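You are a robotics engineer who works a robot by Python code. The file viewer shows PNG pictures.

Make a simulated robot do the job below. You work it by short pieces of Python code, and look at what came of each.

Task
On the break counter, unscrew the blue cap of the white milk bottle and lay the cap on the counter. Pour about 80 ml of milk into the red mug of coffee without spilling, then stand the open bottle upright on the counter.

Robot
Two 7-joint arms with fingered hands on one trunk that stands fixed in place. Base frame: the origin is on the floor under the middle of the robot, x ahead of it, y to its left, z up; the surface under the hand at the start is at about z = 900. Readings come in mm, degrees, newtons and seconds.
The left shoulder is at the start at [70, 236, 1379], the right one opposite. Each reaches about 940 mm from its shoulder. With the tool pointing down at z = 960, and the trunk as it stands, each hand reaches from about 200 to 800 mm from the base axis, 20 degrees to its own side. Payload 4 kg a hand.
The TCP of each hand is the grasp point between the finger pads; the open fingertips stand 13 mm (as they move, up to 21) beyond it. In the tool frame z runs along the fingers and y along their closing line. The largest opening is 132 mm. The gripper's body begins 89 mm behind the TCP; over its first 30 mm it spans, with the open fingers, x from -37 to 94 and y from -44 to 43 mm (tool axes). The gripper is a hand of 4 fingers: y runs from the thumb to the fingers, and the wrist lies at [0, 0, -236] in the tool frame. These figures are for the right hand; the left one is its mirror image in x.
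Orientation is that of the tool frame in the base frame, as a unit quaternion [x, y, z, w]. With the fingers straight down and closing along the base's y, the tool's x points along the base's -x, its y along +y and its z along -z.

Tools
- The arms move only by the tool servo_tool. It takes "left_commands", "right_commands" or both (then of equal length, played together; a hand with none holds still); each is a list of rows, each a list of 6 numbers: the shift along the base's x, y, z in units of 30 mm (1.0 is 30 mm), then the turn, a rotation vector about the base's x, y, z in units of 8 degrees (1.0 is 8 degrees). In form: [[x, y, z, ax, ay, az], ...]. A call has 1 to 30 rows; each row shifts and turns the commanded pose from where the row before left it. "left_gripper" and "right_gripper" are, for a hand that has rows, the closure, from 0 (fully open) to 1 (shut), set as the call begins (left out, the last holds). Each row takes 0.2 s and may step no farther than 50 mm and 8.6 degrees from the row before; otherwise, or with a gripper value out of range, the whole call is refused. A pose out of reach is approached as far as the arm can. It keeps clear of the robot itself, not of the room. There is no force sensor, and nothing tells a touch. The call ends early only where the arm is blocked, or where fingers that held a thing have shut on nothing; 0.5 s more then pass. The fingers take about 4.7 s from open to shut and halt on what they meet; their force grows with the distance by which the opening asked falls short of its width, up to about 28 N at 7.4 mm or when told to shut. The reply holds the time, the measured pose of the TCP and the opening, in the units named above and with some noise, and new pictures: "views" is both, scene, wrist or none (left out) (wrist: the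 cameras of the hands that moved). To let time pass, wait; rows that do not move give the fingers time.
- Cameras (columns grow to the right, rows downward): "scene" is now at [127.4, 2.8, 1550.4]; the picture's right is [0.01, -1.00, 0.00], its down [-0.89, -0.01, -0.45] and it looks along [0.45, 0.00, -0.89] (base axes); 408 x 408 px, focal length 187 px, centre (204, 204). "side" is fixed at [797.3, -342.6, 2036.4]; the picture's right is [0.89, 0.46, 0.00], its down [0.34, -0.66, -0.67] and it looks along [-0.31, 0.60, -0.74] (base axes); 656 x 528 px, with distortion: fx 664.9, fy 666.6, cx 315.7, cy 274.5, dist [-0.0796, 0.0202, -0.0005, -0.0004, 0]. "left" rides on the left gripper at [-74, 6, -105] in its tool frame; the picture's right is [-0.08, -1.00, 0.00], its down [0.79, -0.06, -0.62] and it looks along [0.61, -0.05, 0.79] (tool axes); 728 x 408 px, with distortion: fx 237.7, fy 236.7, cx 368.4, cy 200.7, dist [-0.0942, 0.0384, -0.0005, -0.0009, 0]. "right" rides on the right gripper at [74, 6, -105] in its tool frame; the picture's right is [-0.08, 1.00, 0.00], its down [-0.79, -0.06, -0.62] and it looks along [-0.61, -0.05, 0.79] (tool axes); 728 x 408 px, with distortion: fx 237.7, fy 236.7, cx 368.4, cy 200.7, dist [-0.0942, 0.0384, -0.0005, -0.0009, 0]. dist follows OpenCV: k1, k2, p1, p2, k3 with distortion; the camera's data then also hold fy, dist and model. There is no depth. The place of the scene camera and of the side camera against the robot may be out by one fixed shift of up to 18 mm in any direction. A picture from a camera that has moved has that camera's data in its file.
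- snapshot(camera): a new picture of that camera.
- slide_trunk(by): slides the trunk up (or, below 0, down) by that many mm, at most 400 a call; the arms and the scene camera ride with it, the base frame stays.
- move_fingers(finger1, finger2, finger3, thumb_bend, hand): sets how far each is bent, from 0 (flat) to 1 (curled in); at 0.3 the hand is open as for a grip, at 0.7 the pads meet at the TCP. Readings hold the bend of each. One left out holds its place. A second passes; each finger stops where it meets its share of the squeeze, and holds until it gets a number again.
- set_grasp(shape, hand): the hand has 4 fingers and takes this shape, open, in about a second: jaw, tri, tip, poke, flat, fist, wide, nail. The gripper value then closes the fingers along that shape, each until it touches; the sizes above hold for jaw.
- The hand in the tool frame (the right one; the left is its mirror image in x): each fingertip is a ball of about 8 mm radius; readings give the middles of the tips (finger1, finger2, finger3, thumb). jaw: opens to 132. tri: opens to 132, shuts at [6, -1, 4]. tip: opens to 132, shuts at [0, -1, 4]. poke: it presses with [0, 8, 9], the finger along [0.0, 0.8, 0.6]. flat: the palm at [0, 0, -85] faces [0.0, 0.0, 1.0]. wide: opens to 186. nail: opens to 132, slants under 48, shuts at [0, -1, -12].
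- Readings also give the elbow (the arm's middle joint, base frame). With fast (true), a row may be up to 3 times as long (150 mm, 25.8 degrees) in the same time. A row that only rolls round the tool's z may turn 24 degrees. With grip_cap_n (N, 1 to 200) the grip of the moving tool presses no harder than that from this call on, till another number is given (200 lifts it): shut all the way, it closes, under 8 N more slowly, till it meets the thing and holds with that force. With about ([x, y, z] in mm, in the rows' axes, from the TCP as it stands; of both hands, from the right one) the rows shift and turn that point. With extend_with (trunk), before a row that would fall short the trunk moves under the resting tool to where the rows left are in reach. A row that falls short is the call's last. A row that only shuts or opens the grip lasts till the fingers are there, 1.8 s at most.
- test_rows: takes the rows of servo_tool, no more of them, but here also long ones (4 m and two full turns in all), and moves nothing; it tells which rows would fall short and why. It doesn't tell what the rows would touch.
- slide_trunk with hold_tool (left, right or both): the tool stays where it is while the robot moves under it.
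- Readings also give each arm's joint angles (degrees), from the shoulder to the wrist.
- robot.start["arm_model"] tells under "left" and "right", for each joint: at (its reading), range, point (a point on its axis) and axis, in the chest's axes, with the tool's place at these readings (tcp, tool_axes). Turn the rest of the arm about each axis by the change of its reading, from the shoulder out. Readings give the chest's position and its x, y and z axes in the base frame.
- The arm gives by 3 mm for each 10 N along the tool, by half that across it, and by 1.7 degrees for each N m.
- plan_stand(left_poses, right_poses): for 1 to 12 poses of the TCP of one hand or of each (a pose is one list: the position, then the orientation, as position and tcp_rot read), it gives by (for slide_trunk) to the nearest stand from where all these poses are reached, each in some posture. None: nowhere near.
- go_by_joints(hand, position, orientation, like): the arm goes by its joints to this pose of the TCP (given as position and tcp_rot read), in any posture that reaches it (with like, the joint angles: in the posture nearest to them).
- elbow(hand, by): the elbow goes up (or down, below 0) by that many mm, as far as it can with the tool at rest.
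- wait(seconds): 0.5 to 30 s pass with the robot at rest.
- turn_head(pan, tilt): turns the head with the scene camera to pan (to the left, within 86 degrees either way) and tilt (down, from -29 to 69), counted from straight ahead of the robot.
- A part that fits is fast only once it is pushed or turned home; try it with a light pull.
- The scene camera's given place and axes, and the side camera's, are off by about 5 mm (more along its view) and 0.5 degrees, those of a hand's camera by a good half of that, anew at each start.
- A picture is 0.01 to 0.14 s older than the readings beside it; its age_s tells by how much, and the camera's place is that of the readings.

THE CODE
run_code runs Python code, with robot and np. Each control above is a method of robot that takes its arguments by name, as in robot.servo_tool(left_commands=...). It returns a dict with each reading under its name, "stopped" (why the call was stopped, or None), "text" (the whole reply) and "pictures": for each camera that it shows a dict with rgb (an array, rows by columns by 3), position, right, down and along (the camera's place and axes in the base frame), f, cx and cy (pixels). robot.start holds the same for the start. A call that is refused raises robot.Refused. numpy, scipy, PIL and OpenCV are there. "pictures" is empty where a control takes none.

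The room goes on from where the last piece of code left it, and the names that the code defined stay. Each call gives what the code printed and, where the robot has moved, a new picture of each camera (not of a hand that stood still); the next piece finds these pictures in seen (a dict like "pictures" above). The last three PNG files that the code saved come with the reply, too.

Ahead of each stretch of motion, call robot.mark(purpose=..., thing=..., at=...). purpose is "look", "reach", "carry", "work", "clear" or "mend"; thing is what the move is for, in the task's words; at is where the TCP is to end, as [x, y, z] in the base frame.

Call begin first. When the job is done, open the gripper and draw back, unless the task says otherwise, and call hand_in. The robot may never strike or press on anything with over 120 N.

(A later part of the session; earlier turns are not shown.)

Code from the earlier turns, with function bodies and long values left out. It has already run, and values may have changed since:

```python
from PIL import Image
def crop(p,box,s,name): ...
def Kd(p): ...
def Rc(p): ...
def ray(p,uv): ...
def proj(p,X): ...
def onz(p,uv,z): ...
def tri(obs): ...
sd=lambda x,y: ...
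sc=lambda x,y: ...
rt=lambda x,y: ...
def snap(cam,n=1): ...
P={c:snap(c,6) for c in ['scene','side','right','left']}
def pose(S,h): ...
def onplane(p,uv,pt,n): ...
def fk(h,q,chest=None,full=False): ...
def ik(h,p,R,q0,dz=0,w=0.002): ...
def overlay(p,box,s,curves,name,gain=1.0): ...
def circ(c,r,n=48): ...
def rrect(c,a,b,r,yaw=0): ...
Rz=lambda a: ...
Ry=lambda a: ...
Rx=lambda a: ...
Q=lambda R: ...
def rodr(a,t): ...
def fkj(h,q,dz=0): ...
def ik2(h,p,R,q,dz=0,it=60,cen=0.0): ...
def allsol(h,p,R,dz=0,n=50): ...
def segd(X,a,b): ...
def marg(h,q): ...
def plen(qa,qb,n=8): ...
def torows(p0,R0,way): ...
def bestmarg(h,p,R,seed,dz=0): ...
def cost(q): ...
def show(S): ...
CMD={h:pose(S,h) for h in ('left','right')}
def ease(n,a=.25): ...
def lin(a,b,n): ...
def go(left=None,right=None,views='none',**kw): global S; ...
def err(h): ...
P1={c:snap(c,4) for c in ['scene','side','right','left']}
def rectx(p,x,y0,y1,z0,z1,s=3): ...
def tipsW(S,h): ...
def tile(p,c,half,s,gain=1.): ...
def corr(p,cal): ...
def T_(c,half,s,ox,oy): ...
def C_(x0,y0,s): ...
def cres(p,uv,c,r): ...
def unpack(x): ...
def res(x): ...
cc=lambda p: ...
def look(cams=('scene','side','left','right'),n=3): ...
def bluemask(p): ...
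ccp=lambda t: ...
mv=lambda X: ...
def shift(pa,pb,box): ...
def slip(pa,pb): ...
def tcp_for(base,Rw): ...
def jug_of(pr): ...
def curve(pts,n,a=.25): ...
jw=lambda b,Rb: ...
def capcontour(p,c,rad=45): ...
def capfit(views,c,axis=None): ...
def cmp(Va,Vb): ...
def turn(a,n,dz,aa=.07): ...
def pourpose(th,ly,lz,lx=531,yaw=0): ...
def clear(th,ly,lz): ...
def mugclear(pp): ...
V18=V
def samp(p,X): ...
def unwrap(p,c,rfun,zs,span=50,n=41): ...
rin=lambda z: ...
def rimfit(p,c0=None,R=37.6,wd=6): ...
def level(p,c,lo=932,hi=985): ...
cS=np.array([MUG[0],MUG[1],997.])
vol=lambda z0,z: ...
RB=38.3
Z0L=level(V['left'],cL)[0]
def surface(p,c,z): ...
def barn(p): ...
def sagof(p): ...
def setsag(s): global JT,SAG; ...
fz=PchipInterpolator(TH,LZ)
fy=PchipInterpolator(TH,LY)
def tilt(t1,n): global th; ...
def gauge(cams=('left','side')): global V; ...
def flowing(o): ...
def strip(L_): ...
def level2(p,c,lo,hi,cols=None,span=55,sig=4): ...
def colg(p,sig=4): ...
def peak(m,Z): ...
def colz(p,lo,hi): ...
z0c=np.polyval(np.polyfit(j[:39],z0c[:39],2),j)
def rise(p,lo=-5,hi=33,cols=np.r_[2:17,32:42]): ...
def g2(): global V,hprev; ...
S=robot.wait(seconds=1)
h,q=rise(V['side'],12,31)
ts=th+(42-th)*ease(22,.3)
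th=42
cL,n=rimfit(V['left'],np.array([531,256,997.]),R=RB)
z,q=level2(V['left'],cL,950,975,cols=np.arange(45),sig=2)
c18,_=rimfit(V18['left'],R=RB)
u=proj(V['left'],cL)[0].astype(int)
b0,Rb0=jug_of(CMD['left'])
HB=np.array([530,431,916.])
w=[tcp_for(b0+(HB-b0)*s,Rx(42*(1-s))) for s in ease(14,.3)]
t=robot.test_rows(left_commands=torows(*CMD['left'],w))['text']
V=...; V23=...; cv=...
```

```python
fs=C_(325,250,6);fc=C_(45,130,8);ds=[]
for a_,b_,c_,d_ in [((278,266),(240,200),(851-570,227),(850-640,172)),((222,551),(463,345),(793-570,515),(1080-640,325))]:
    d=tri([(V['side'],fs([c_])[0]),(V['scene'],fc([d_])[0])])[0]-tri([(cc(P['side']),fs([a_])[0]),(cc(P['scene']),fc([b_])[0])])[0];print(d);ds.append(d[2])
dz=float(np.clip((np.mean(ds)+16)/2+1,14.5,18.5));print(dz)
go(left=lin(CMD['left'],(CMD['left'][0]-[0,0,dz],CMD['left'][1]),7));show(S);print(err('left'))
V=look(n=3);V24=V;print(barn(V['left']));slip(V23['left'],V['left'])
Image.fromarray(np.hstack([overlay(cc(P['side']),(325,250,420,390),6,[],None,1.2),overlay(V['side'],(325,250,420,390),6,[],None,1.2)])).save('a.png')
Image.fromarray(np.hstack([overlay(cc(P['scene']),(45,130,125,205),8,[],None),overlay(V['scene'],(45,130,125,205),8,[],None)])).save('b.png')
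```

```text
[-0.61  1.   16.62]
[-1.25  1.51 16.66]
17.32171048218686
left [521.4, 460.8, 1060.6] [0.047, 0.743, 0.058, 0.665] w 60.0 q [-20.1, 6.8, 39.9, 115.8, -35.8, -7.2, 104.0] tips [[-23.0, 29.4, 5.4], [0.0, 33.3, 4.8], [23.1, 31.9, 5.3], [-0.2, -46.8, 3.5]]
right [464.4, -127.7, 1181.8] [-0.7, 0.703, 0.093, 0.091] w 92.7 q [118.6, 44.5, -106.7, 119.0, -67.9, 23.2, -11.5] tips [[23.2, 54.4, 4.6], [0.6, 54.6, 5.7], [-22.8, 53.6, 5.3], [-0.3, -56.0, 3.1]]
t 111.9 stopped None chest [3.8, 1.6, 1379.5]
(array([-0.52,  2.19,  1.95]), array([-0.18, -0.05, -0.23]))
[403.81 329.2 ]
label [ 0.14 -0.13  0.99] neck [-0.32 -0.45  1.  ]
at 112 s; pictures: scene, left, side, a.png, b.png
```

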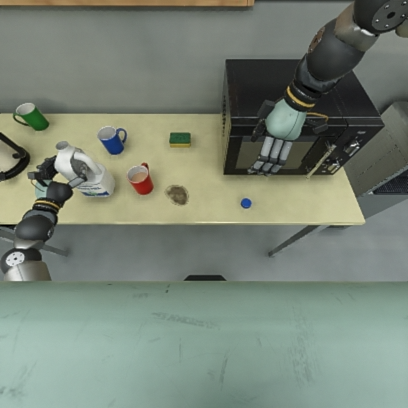

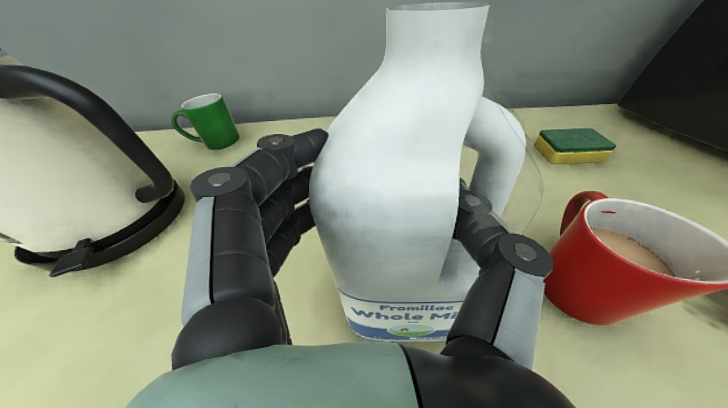

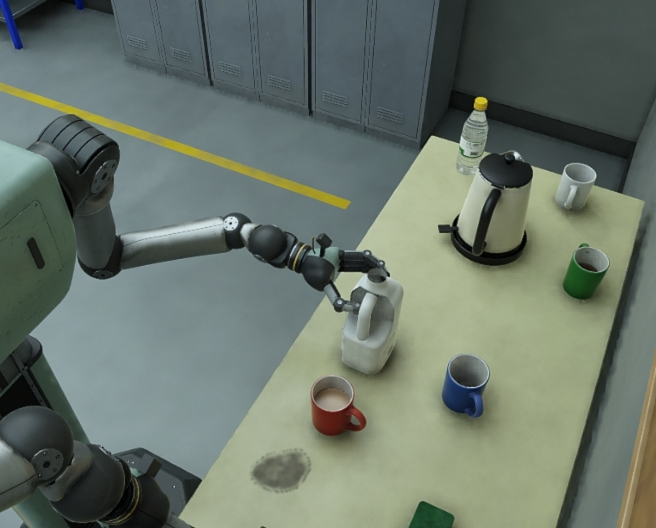

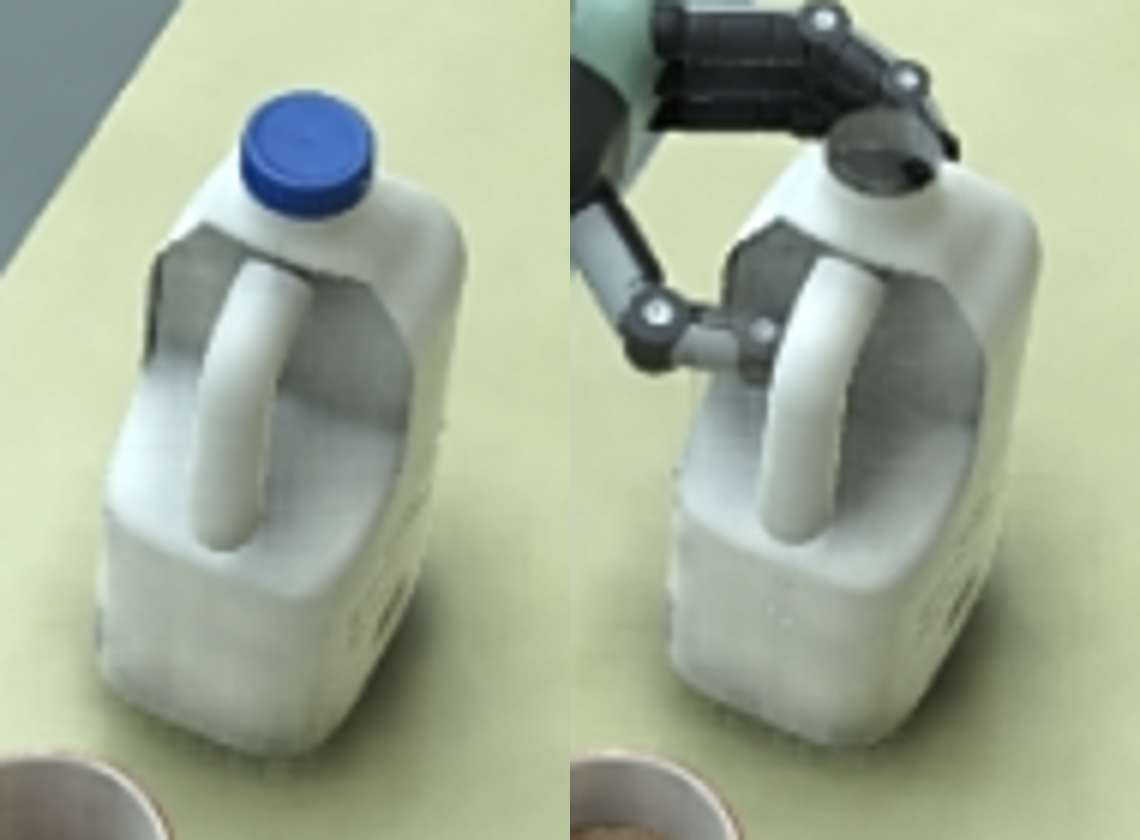

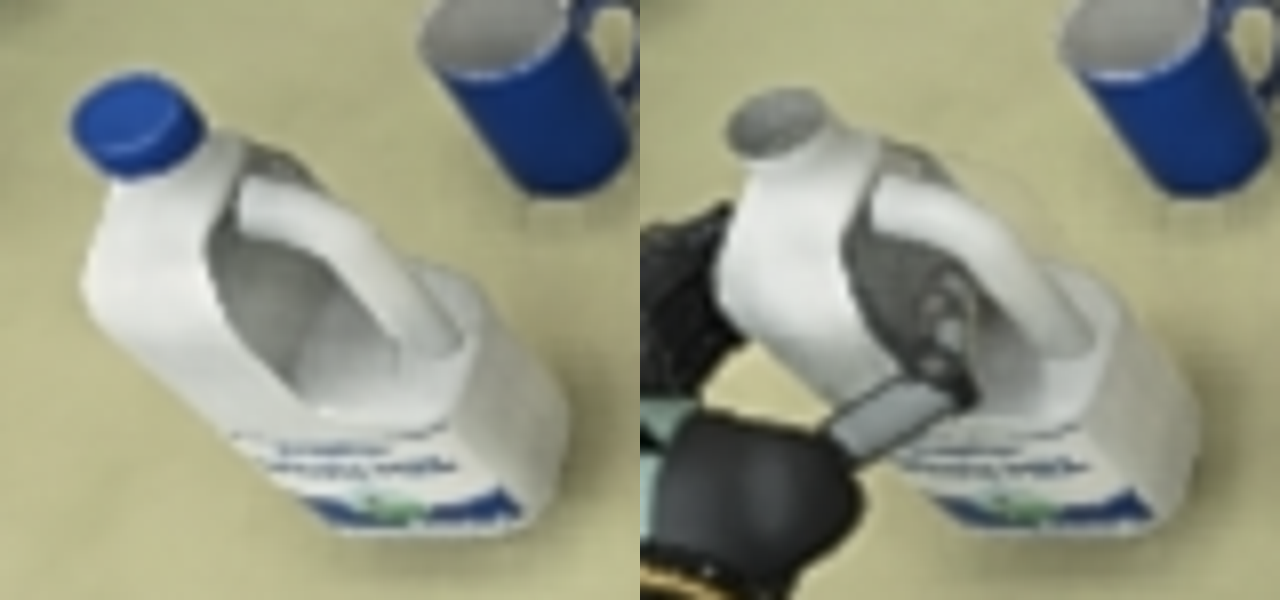

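```python
robot.mark(purpose='clear',thing='white milk bottle',at=[385,465,1065])
p,R=CMD['left']
go(left=[(p-[0,0,1],R)]*5,left_gripper=0.385);print(S['left_width'],S['left_fingertips'],tipsW(S,'left'))
if S['left_width']>76:
    go(left=lin(CMD['left'],(CMD['left'][0]+[-14,-1,0],R),3));print(tipsW(S,'left'))
    V=look(('side',),2);d=shift(V24['side'],V['side'],(345,335,400,380));print(d)
    if d is not None and np.abs(d[:2]).max()<1.5:
        go(left=lin(CMD['left'],(np.array([462,456,1060.]),R),5))
        go(left=lin(CMD['left'],(np.array([385,465,1065.]),R),9),left_gripper=0.0)
show(S)
```

```text
85.7 [[-23.4, 48.7, 5.2], [-0.5, 49.2, 5.9], [23.1, 49.1, 4.9], [0.4, -60.4, 3.9]] [[ 528.69  504.22 1087.95]
 [ 526.9   507.97 1065.42]
 [ 523.34  511.18 1042.29]
 [ 525.98  399.58 1049.04]]
[[ 515.96  504.09 1087.61]
 [ 514.14  507.87 1065.08]
 [ 510.55  511.11 1041.96]
 [ 512.78  402.37 1049.64]]
[-1.93  4.37  0.98]
left [508.8, 459.1, 1058.1] [0.044, 0.743, 0.058, 0.666] w 84.8 q [-22.0, 5.9, 40.8, 117.0, -36.1, -6.0, 104.5] tips [[-23.4, 48.7, 5.2], [-0.5, 49.2, 5.9], [23.1, 49.1, 4.9], [-0.2, -57.4, 3.3]]
right [465.0, -128.3, 1180.4] [-0.7, 0.702, 0.094, 0.092] w 92.7 q [118.5, 44.4, -106.7, 118.9, -67.9, 23.2, -11.6] tips [[23.2, 54.4, 4.6], [0.6, 54.6, 5.7], [-22.8, 53.6, 5.3], [-0.3, -56.0, 3.1]]
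t 116.3 stopped None chest [3.1, 0.6, 1378.4]
at 116 s; pictures: scene, left, side
```

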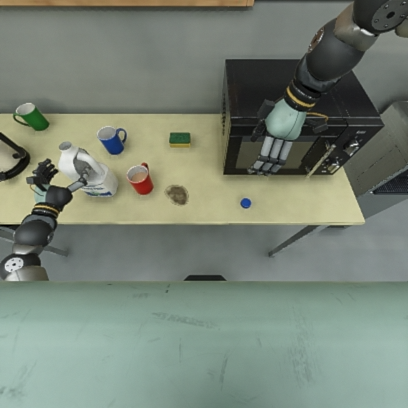

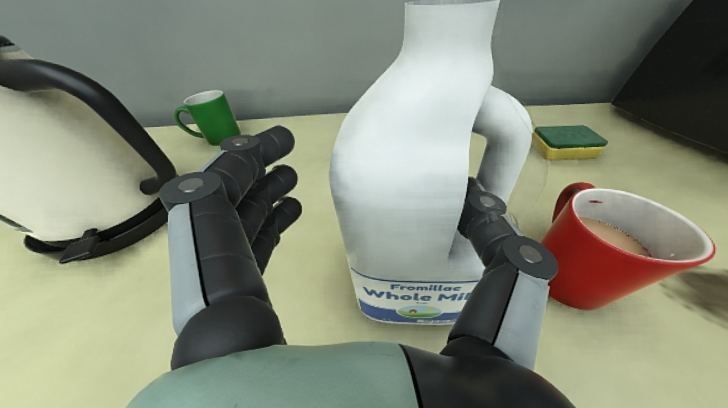

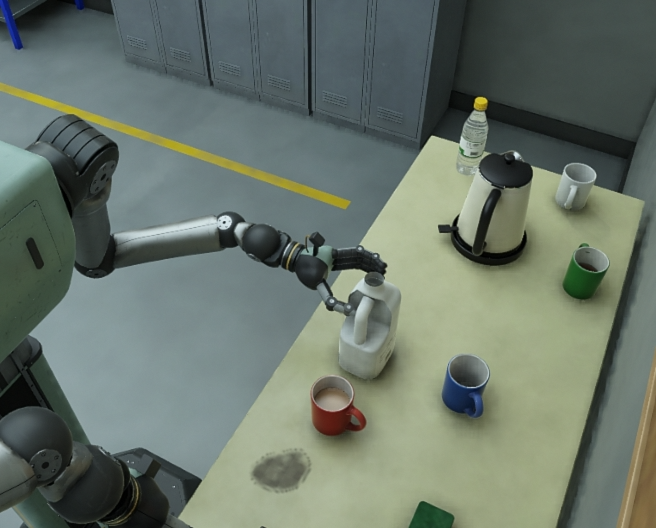

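```python
V=look(n=3);V25=V
print('top',shift(P['side'],V['side'],(365,290,402,320)),'bottom',shift(P['side'],V['side'],(345,345,400,376)))
Image.fromarray(np.hstack([overlay(cc(P['side']),(325,250,420,390),6,[],None,1.2),overlay(V['side'],(325,250,420,390),6,[],None,1.2)])).save('a.png')
Image.fromarray(np.hstack([overlay(cc(P['scene']),(45,130,125,205),8,[],None),overlay(V['scene'],(45,130,125,205),8,[],None)])).save('b.png')
Image.fromarray(rectx(V['left'],484,350,500,890,1150,3.5)).save('c.png')
```

```text
top [-2.17  3.82  0.97] bottom [-1.96  3.43  0.98]
at 116 s; pictures: a.png, b.png, c.png
```

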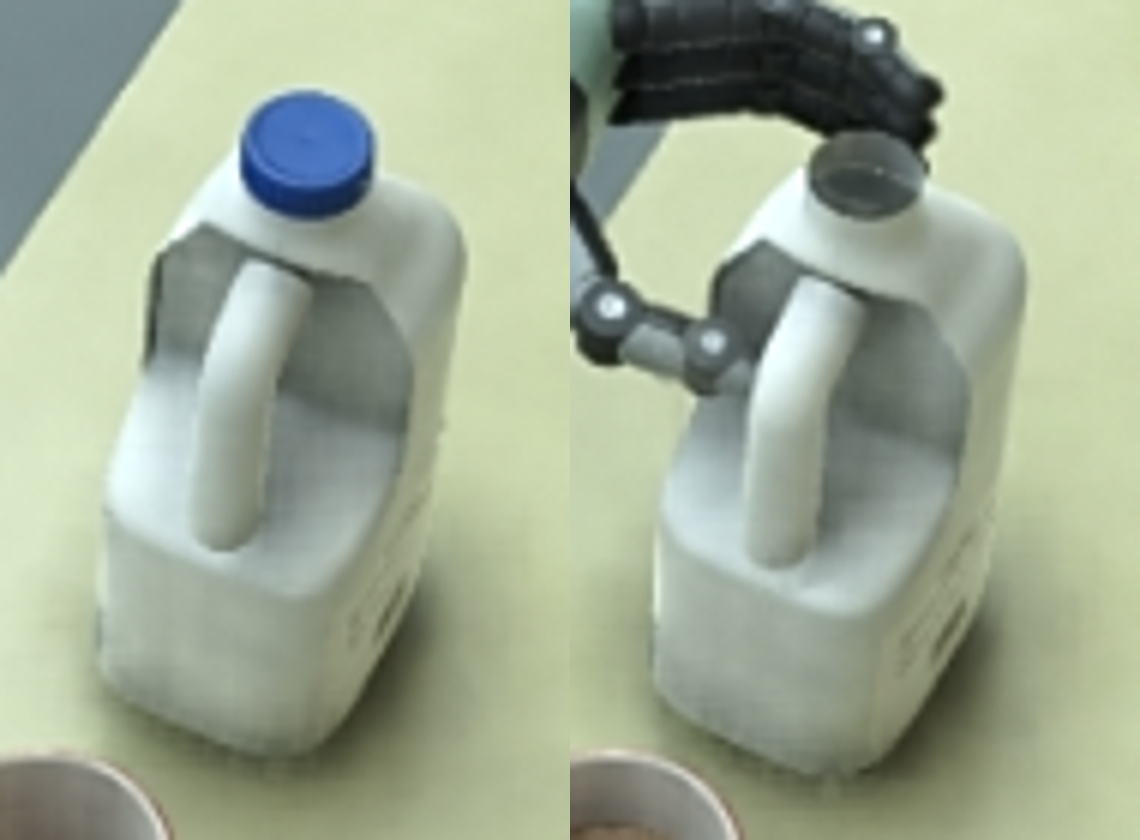

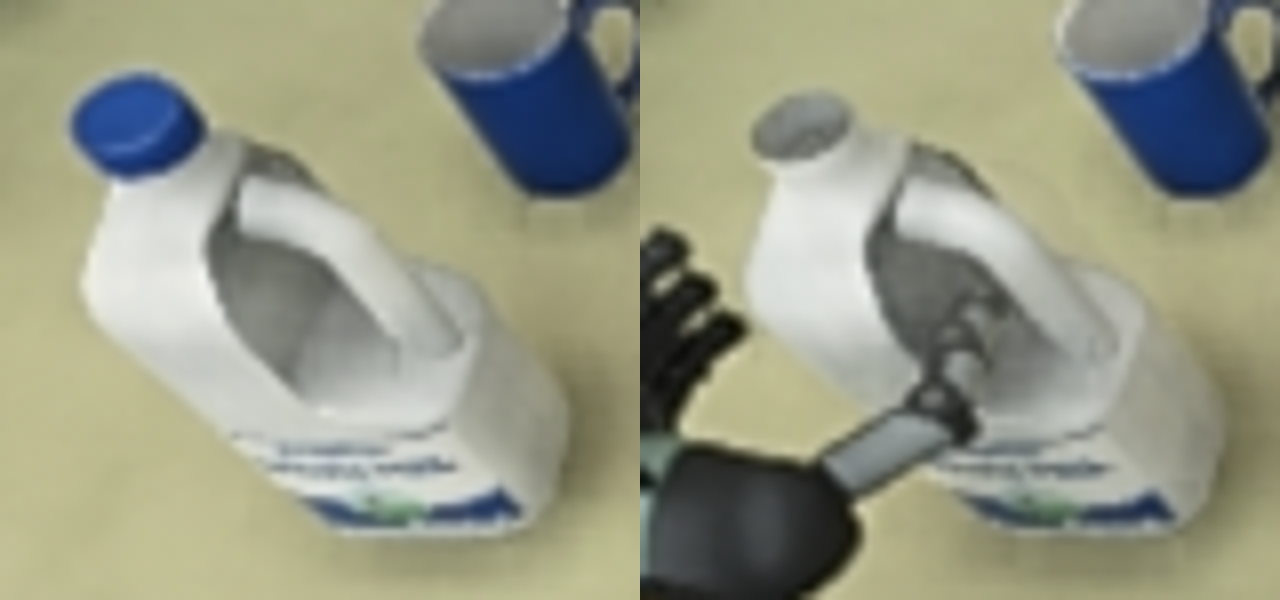

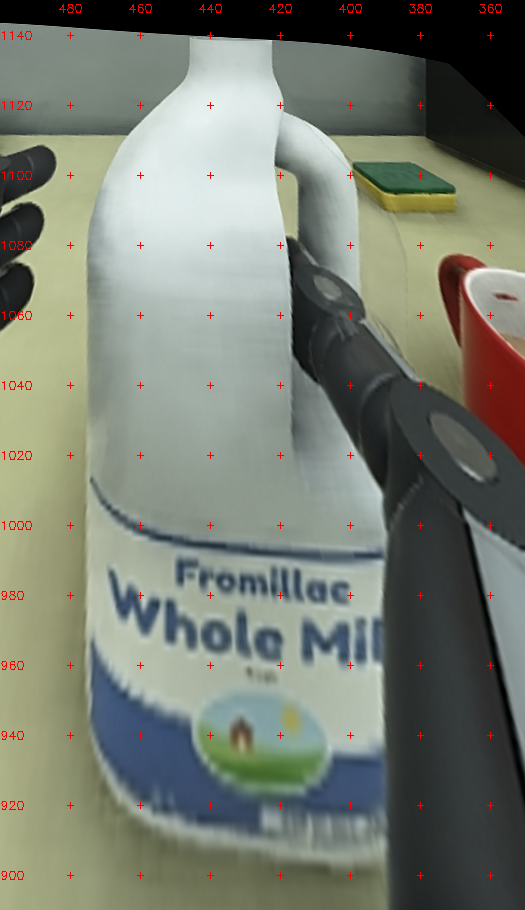

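```python
R=CMD['left'][1]
robot.mark(purpose='clear',thing='white milk bottle',at=[390,456,1062])
go(left=lin(CMD['left'],(np.array([455,453,1059.]),R),6))
go(left=lin(CMD['left'],(np.array([390,456,1062.]),R),9),right=[CMD['right']]*9,left_gripper=0.0,right_gripper=0.0);show(S)
V=look(n=5)
print('bottle',shift(V25['side'],V['side'],(345,335,400,380)),'mug',shift(P['side'],V['side'],(308,412,370,440)),'rise',rise(V['side'],12,31))
Image.fromarray(np.hstack([overlay(v,(250,250,440,500),3.2,[],None,1.2) for v in (cc(P['side']),V['side'])])).save('a.png')
_=overlay(V['scene'],(30,110,280,230),4.5,[],'b.png')
```

```text
left [389.9, 455.2, 1061.8] [0.045, 0.743, 0.058, 0.666] w 131.3 q [-38.7, -1.1, 50.1, 126.2, -39.8, 6.3, 108.0] tips [[-23.5, 74.0, 5.2], [0.4, 74.3, 5.1], [23.0, 73.6, 5.8], [0.4, -76.7, 3.8]]
right [465.0, -128.3, 1180.4] [-0.7, 0.702, 0.094, 0.092] w 132.0 q [118.5, 44.4, -106.8, 118.7, -67.9, 23.2, -11.7] tips [[23.4, 74.0, 5.0], [0.0, 73.6, 5.7], [-22.6, 74.8, 5.4], [0.0, -74.9, 4.3]]
t 120.0 stopped None chest [1.8, 0.3, 1379.1]
bottle [-0.11  0.09  0.99] mug [0.05 0.2  1.  ] rise (21.676311079332024, 0.6434798496042504)
at 120 s; pictures: scene, right, left, side, a.png, b.png
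```

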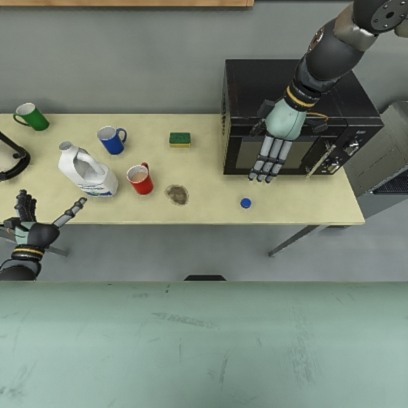

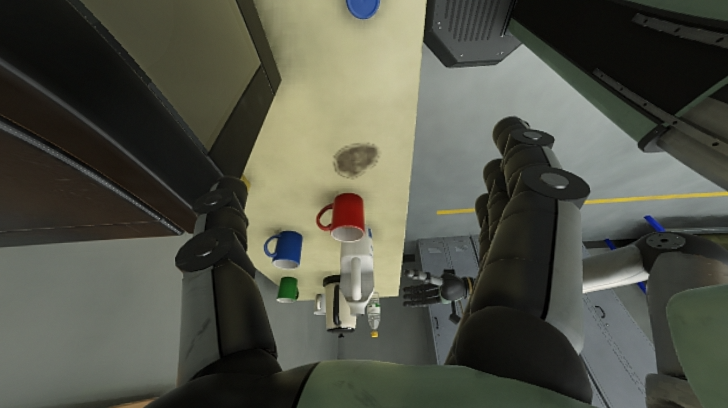

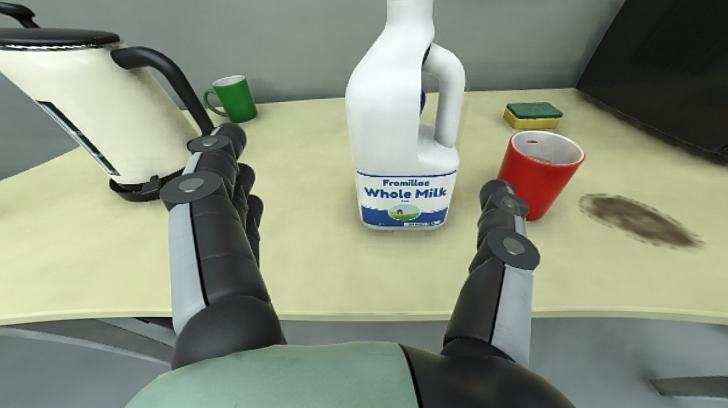

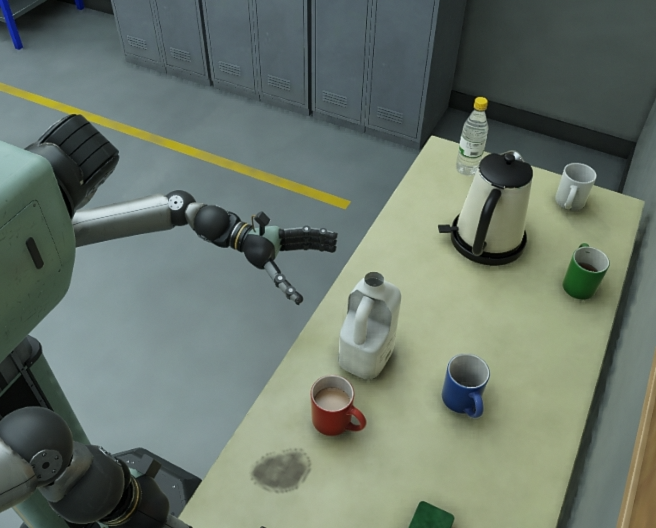

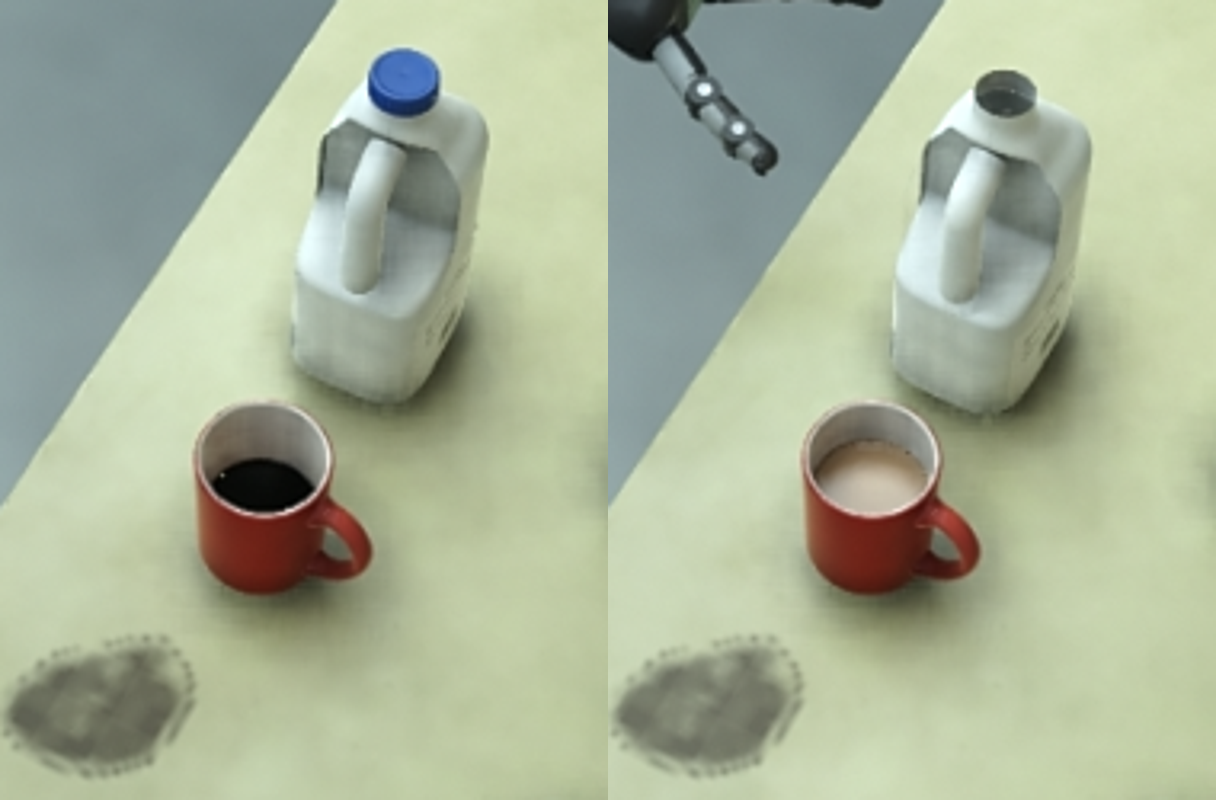

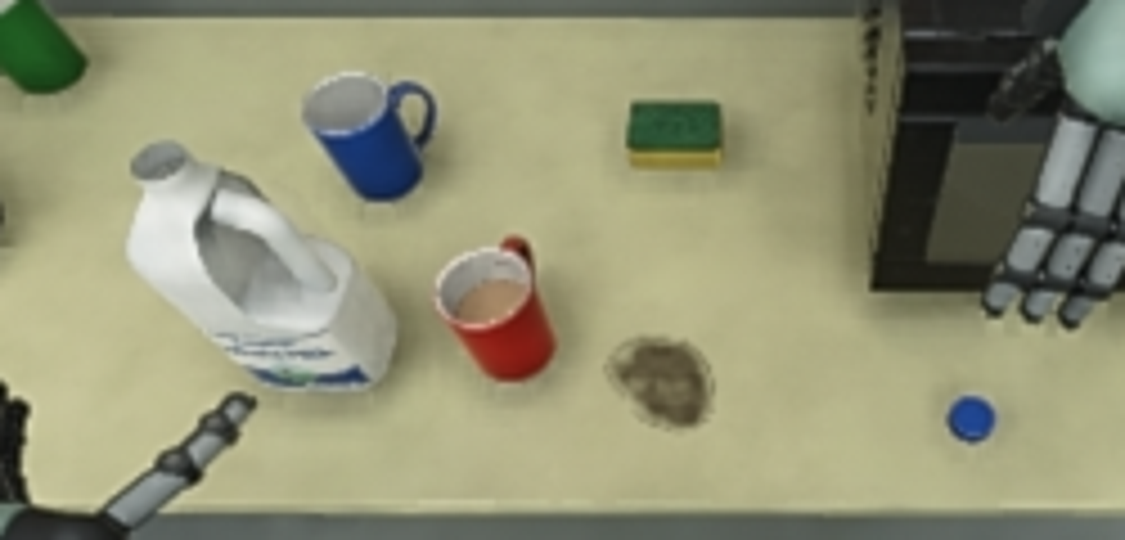

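```python
Image.fromarray(np.vstack([overlay(V['left'],(335,150,575,260),5,[],None),overlay(P1['left'],(295,160,535,270),5,[],None)])).save('a.png')
```

```text
at 120 s; pictures: a.png
```

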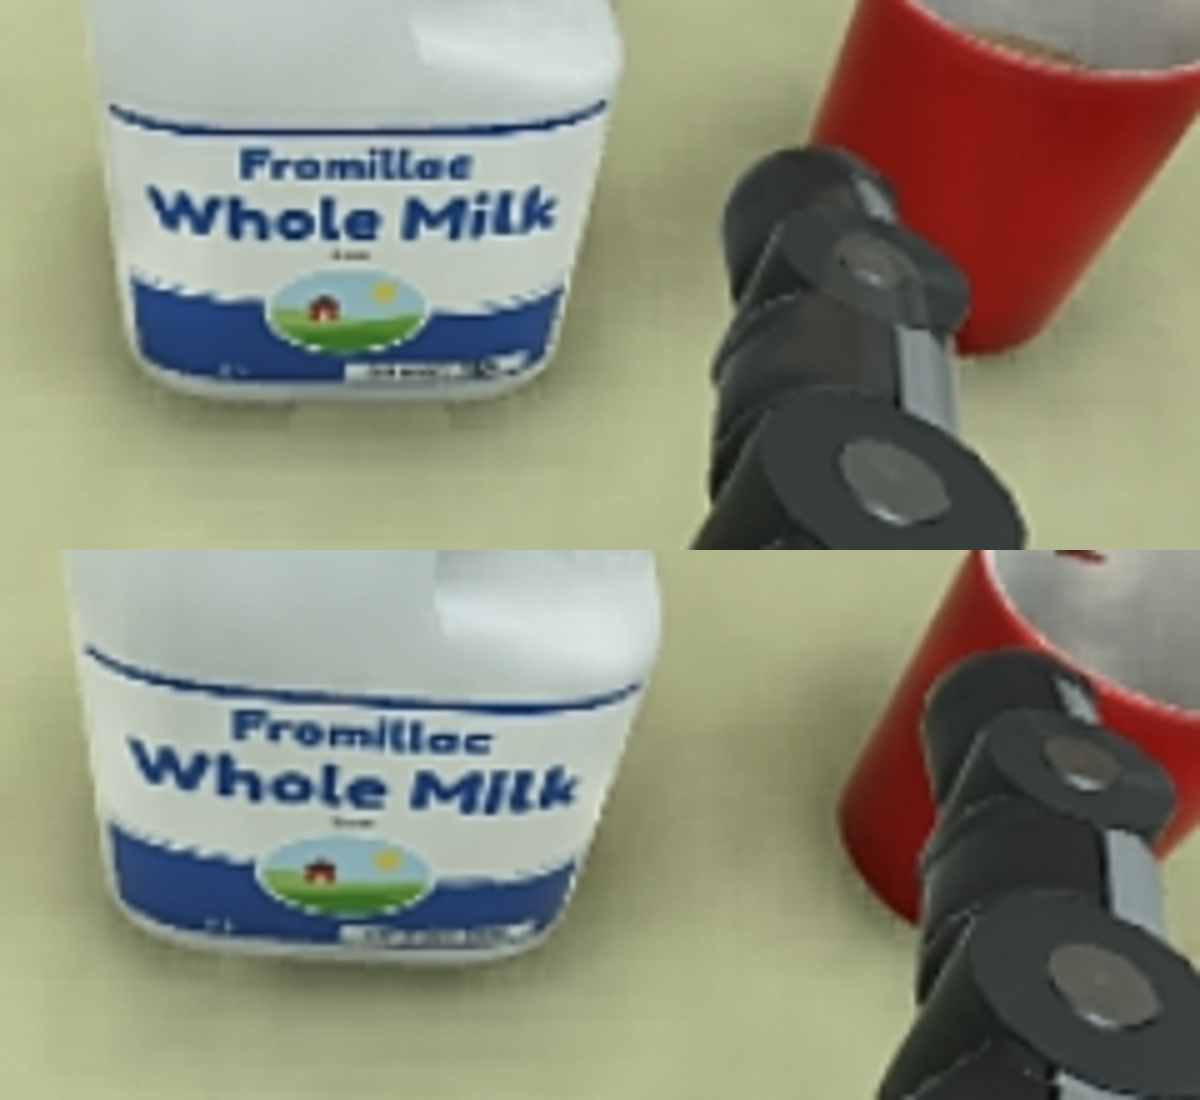

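Request:
hand_in()

```text
Handed in.
```

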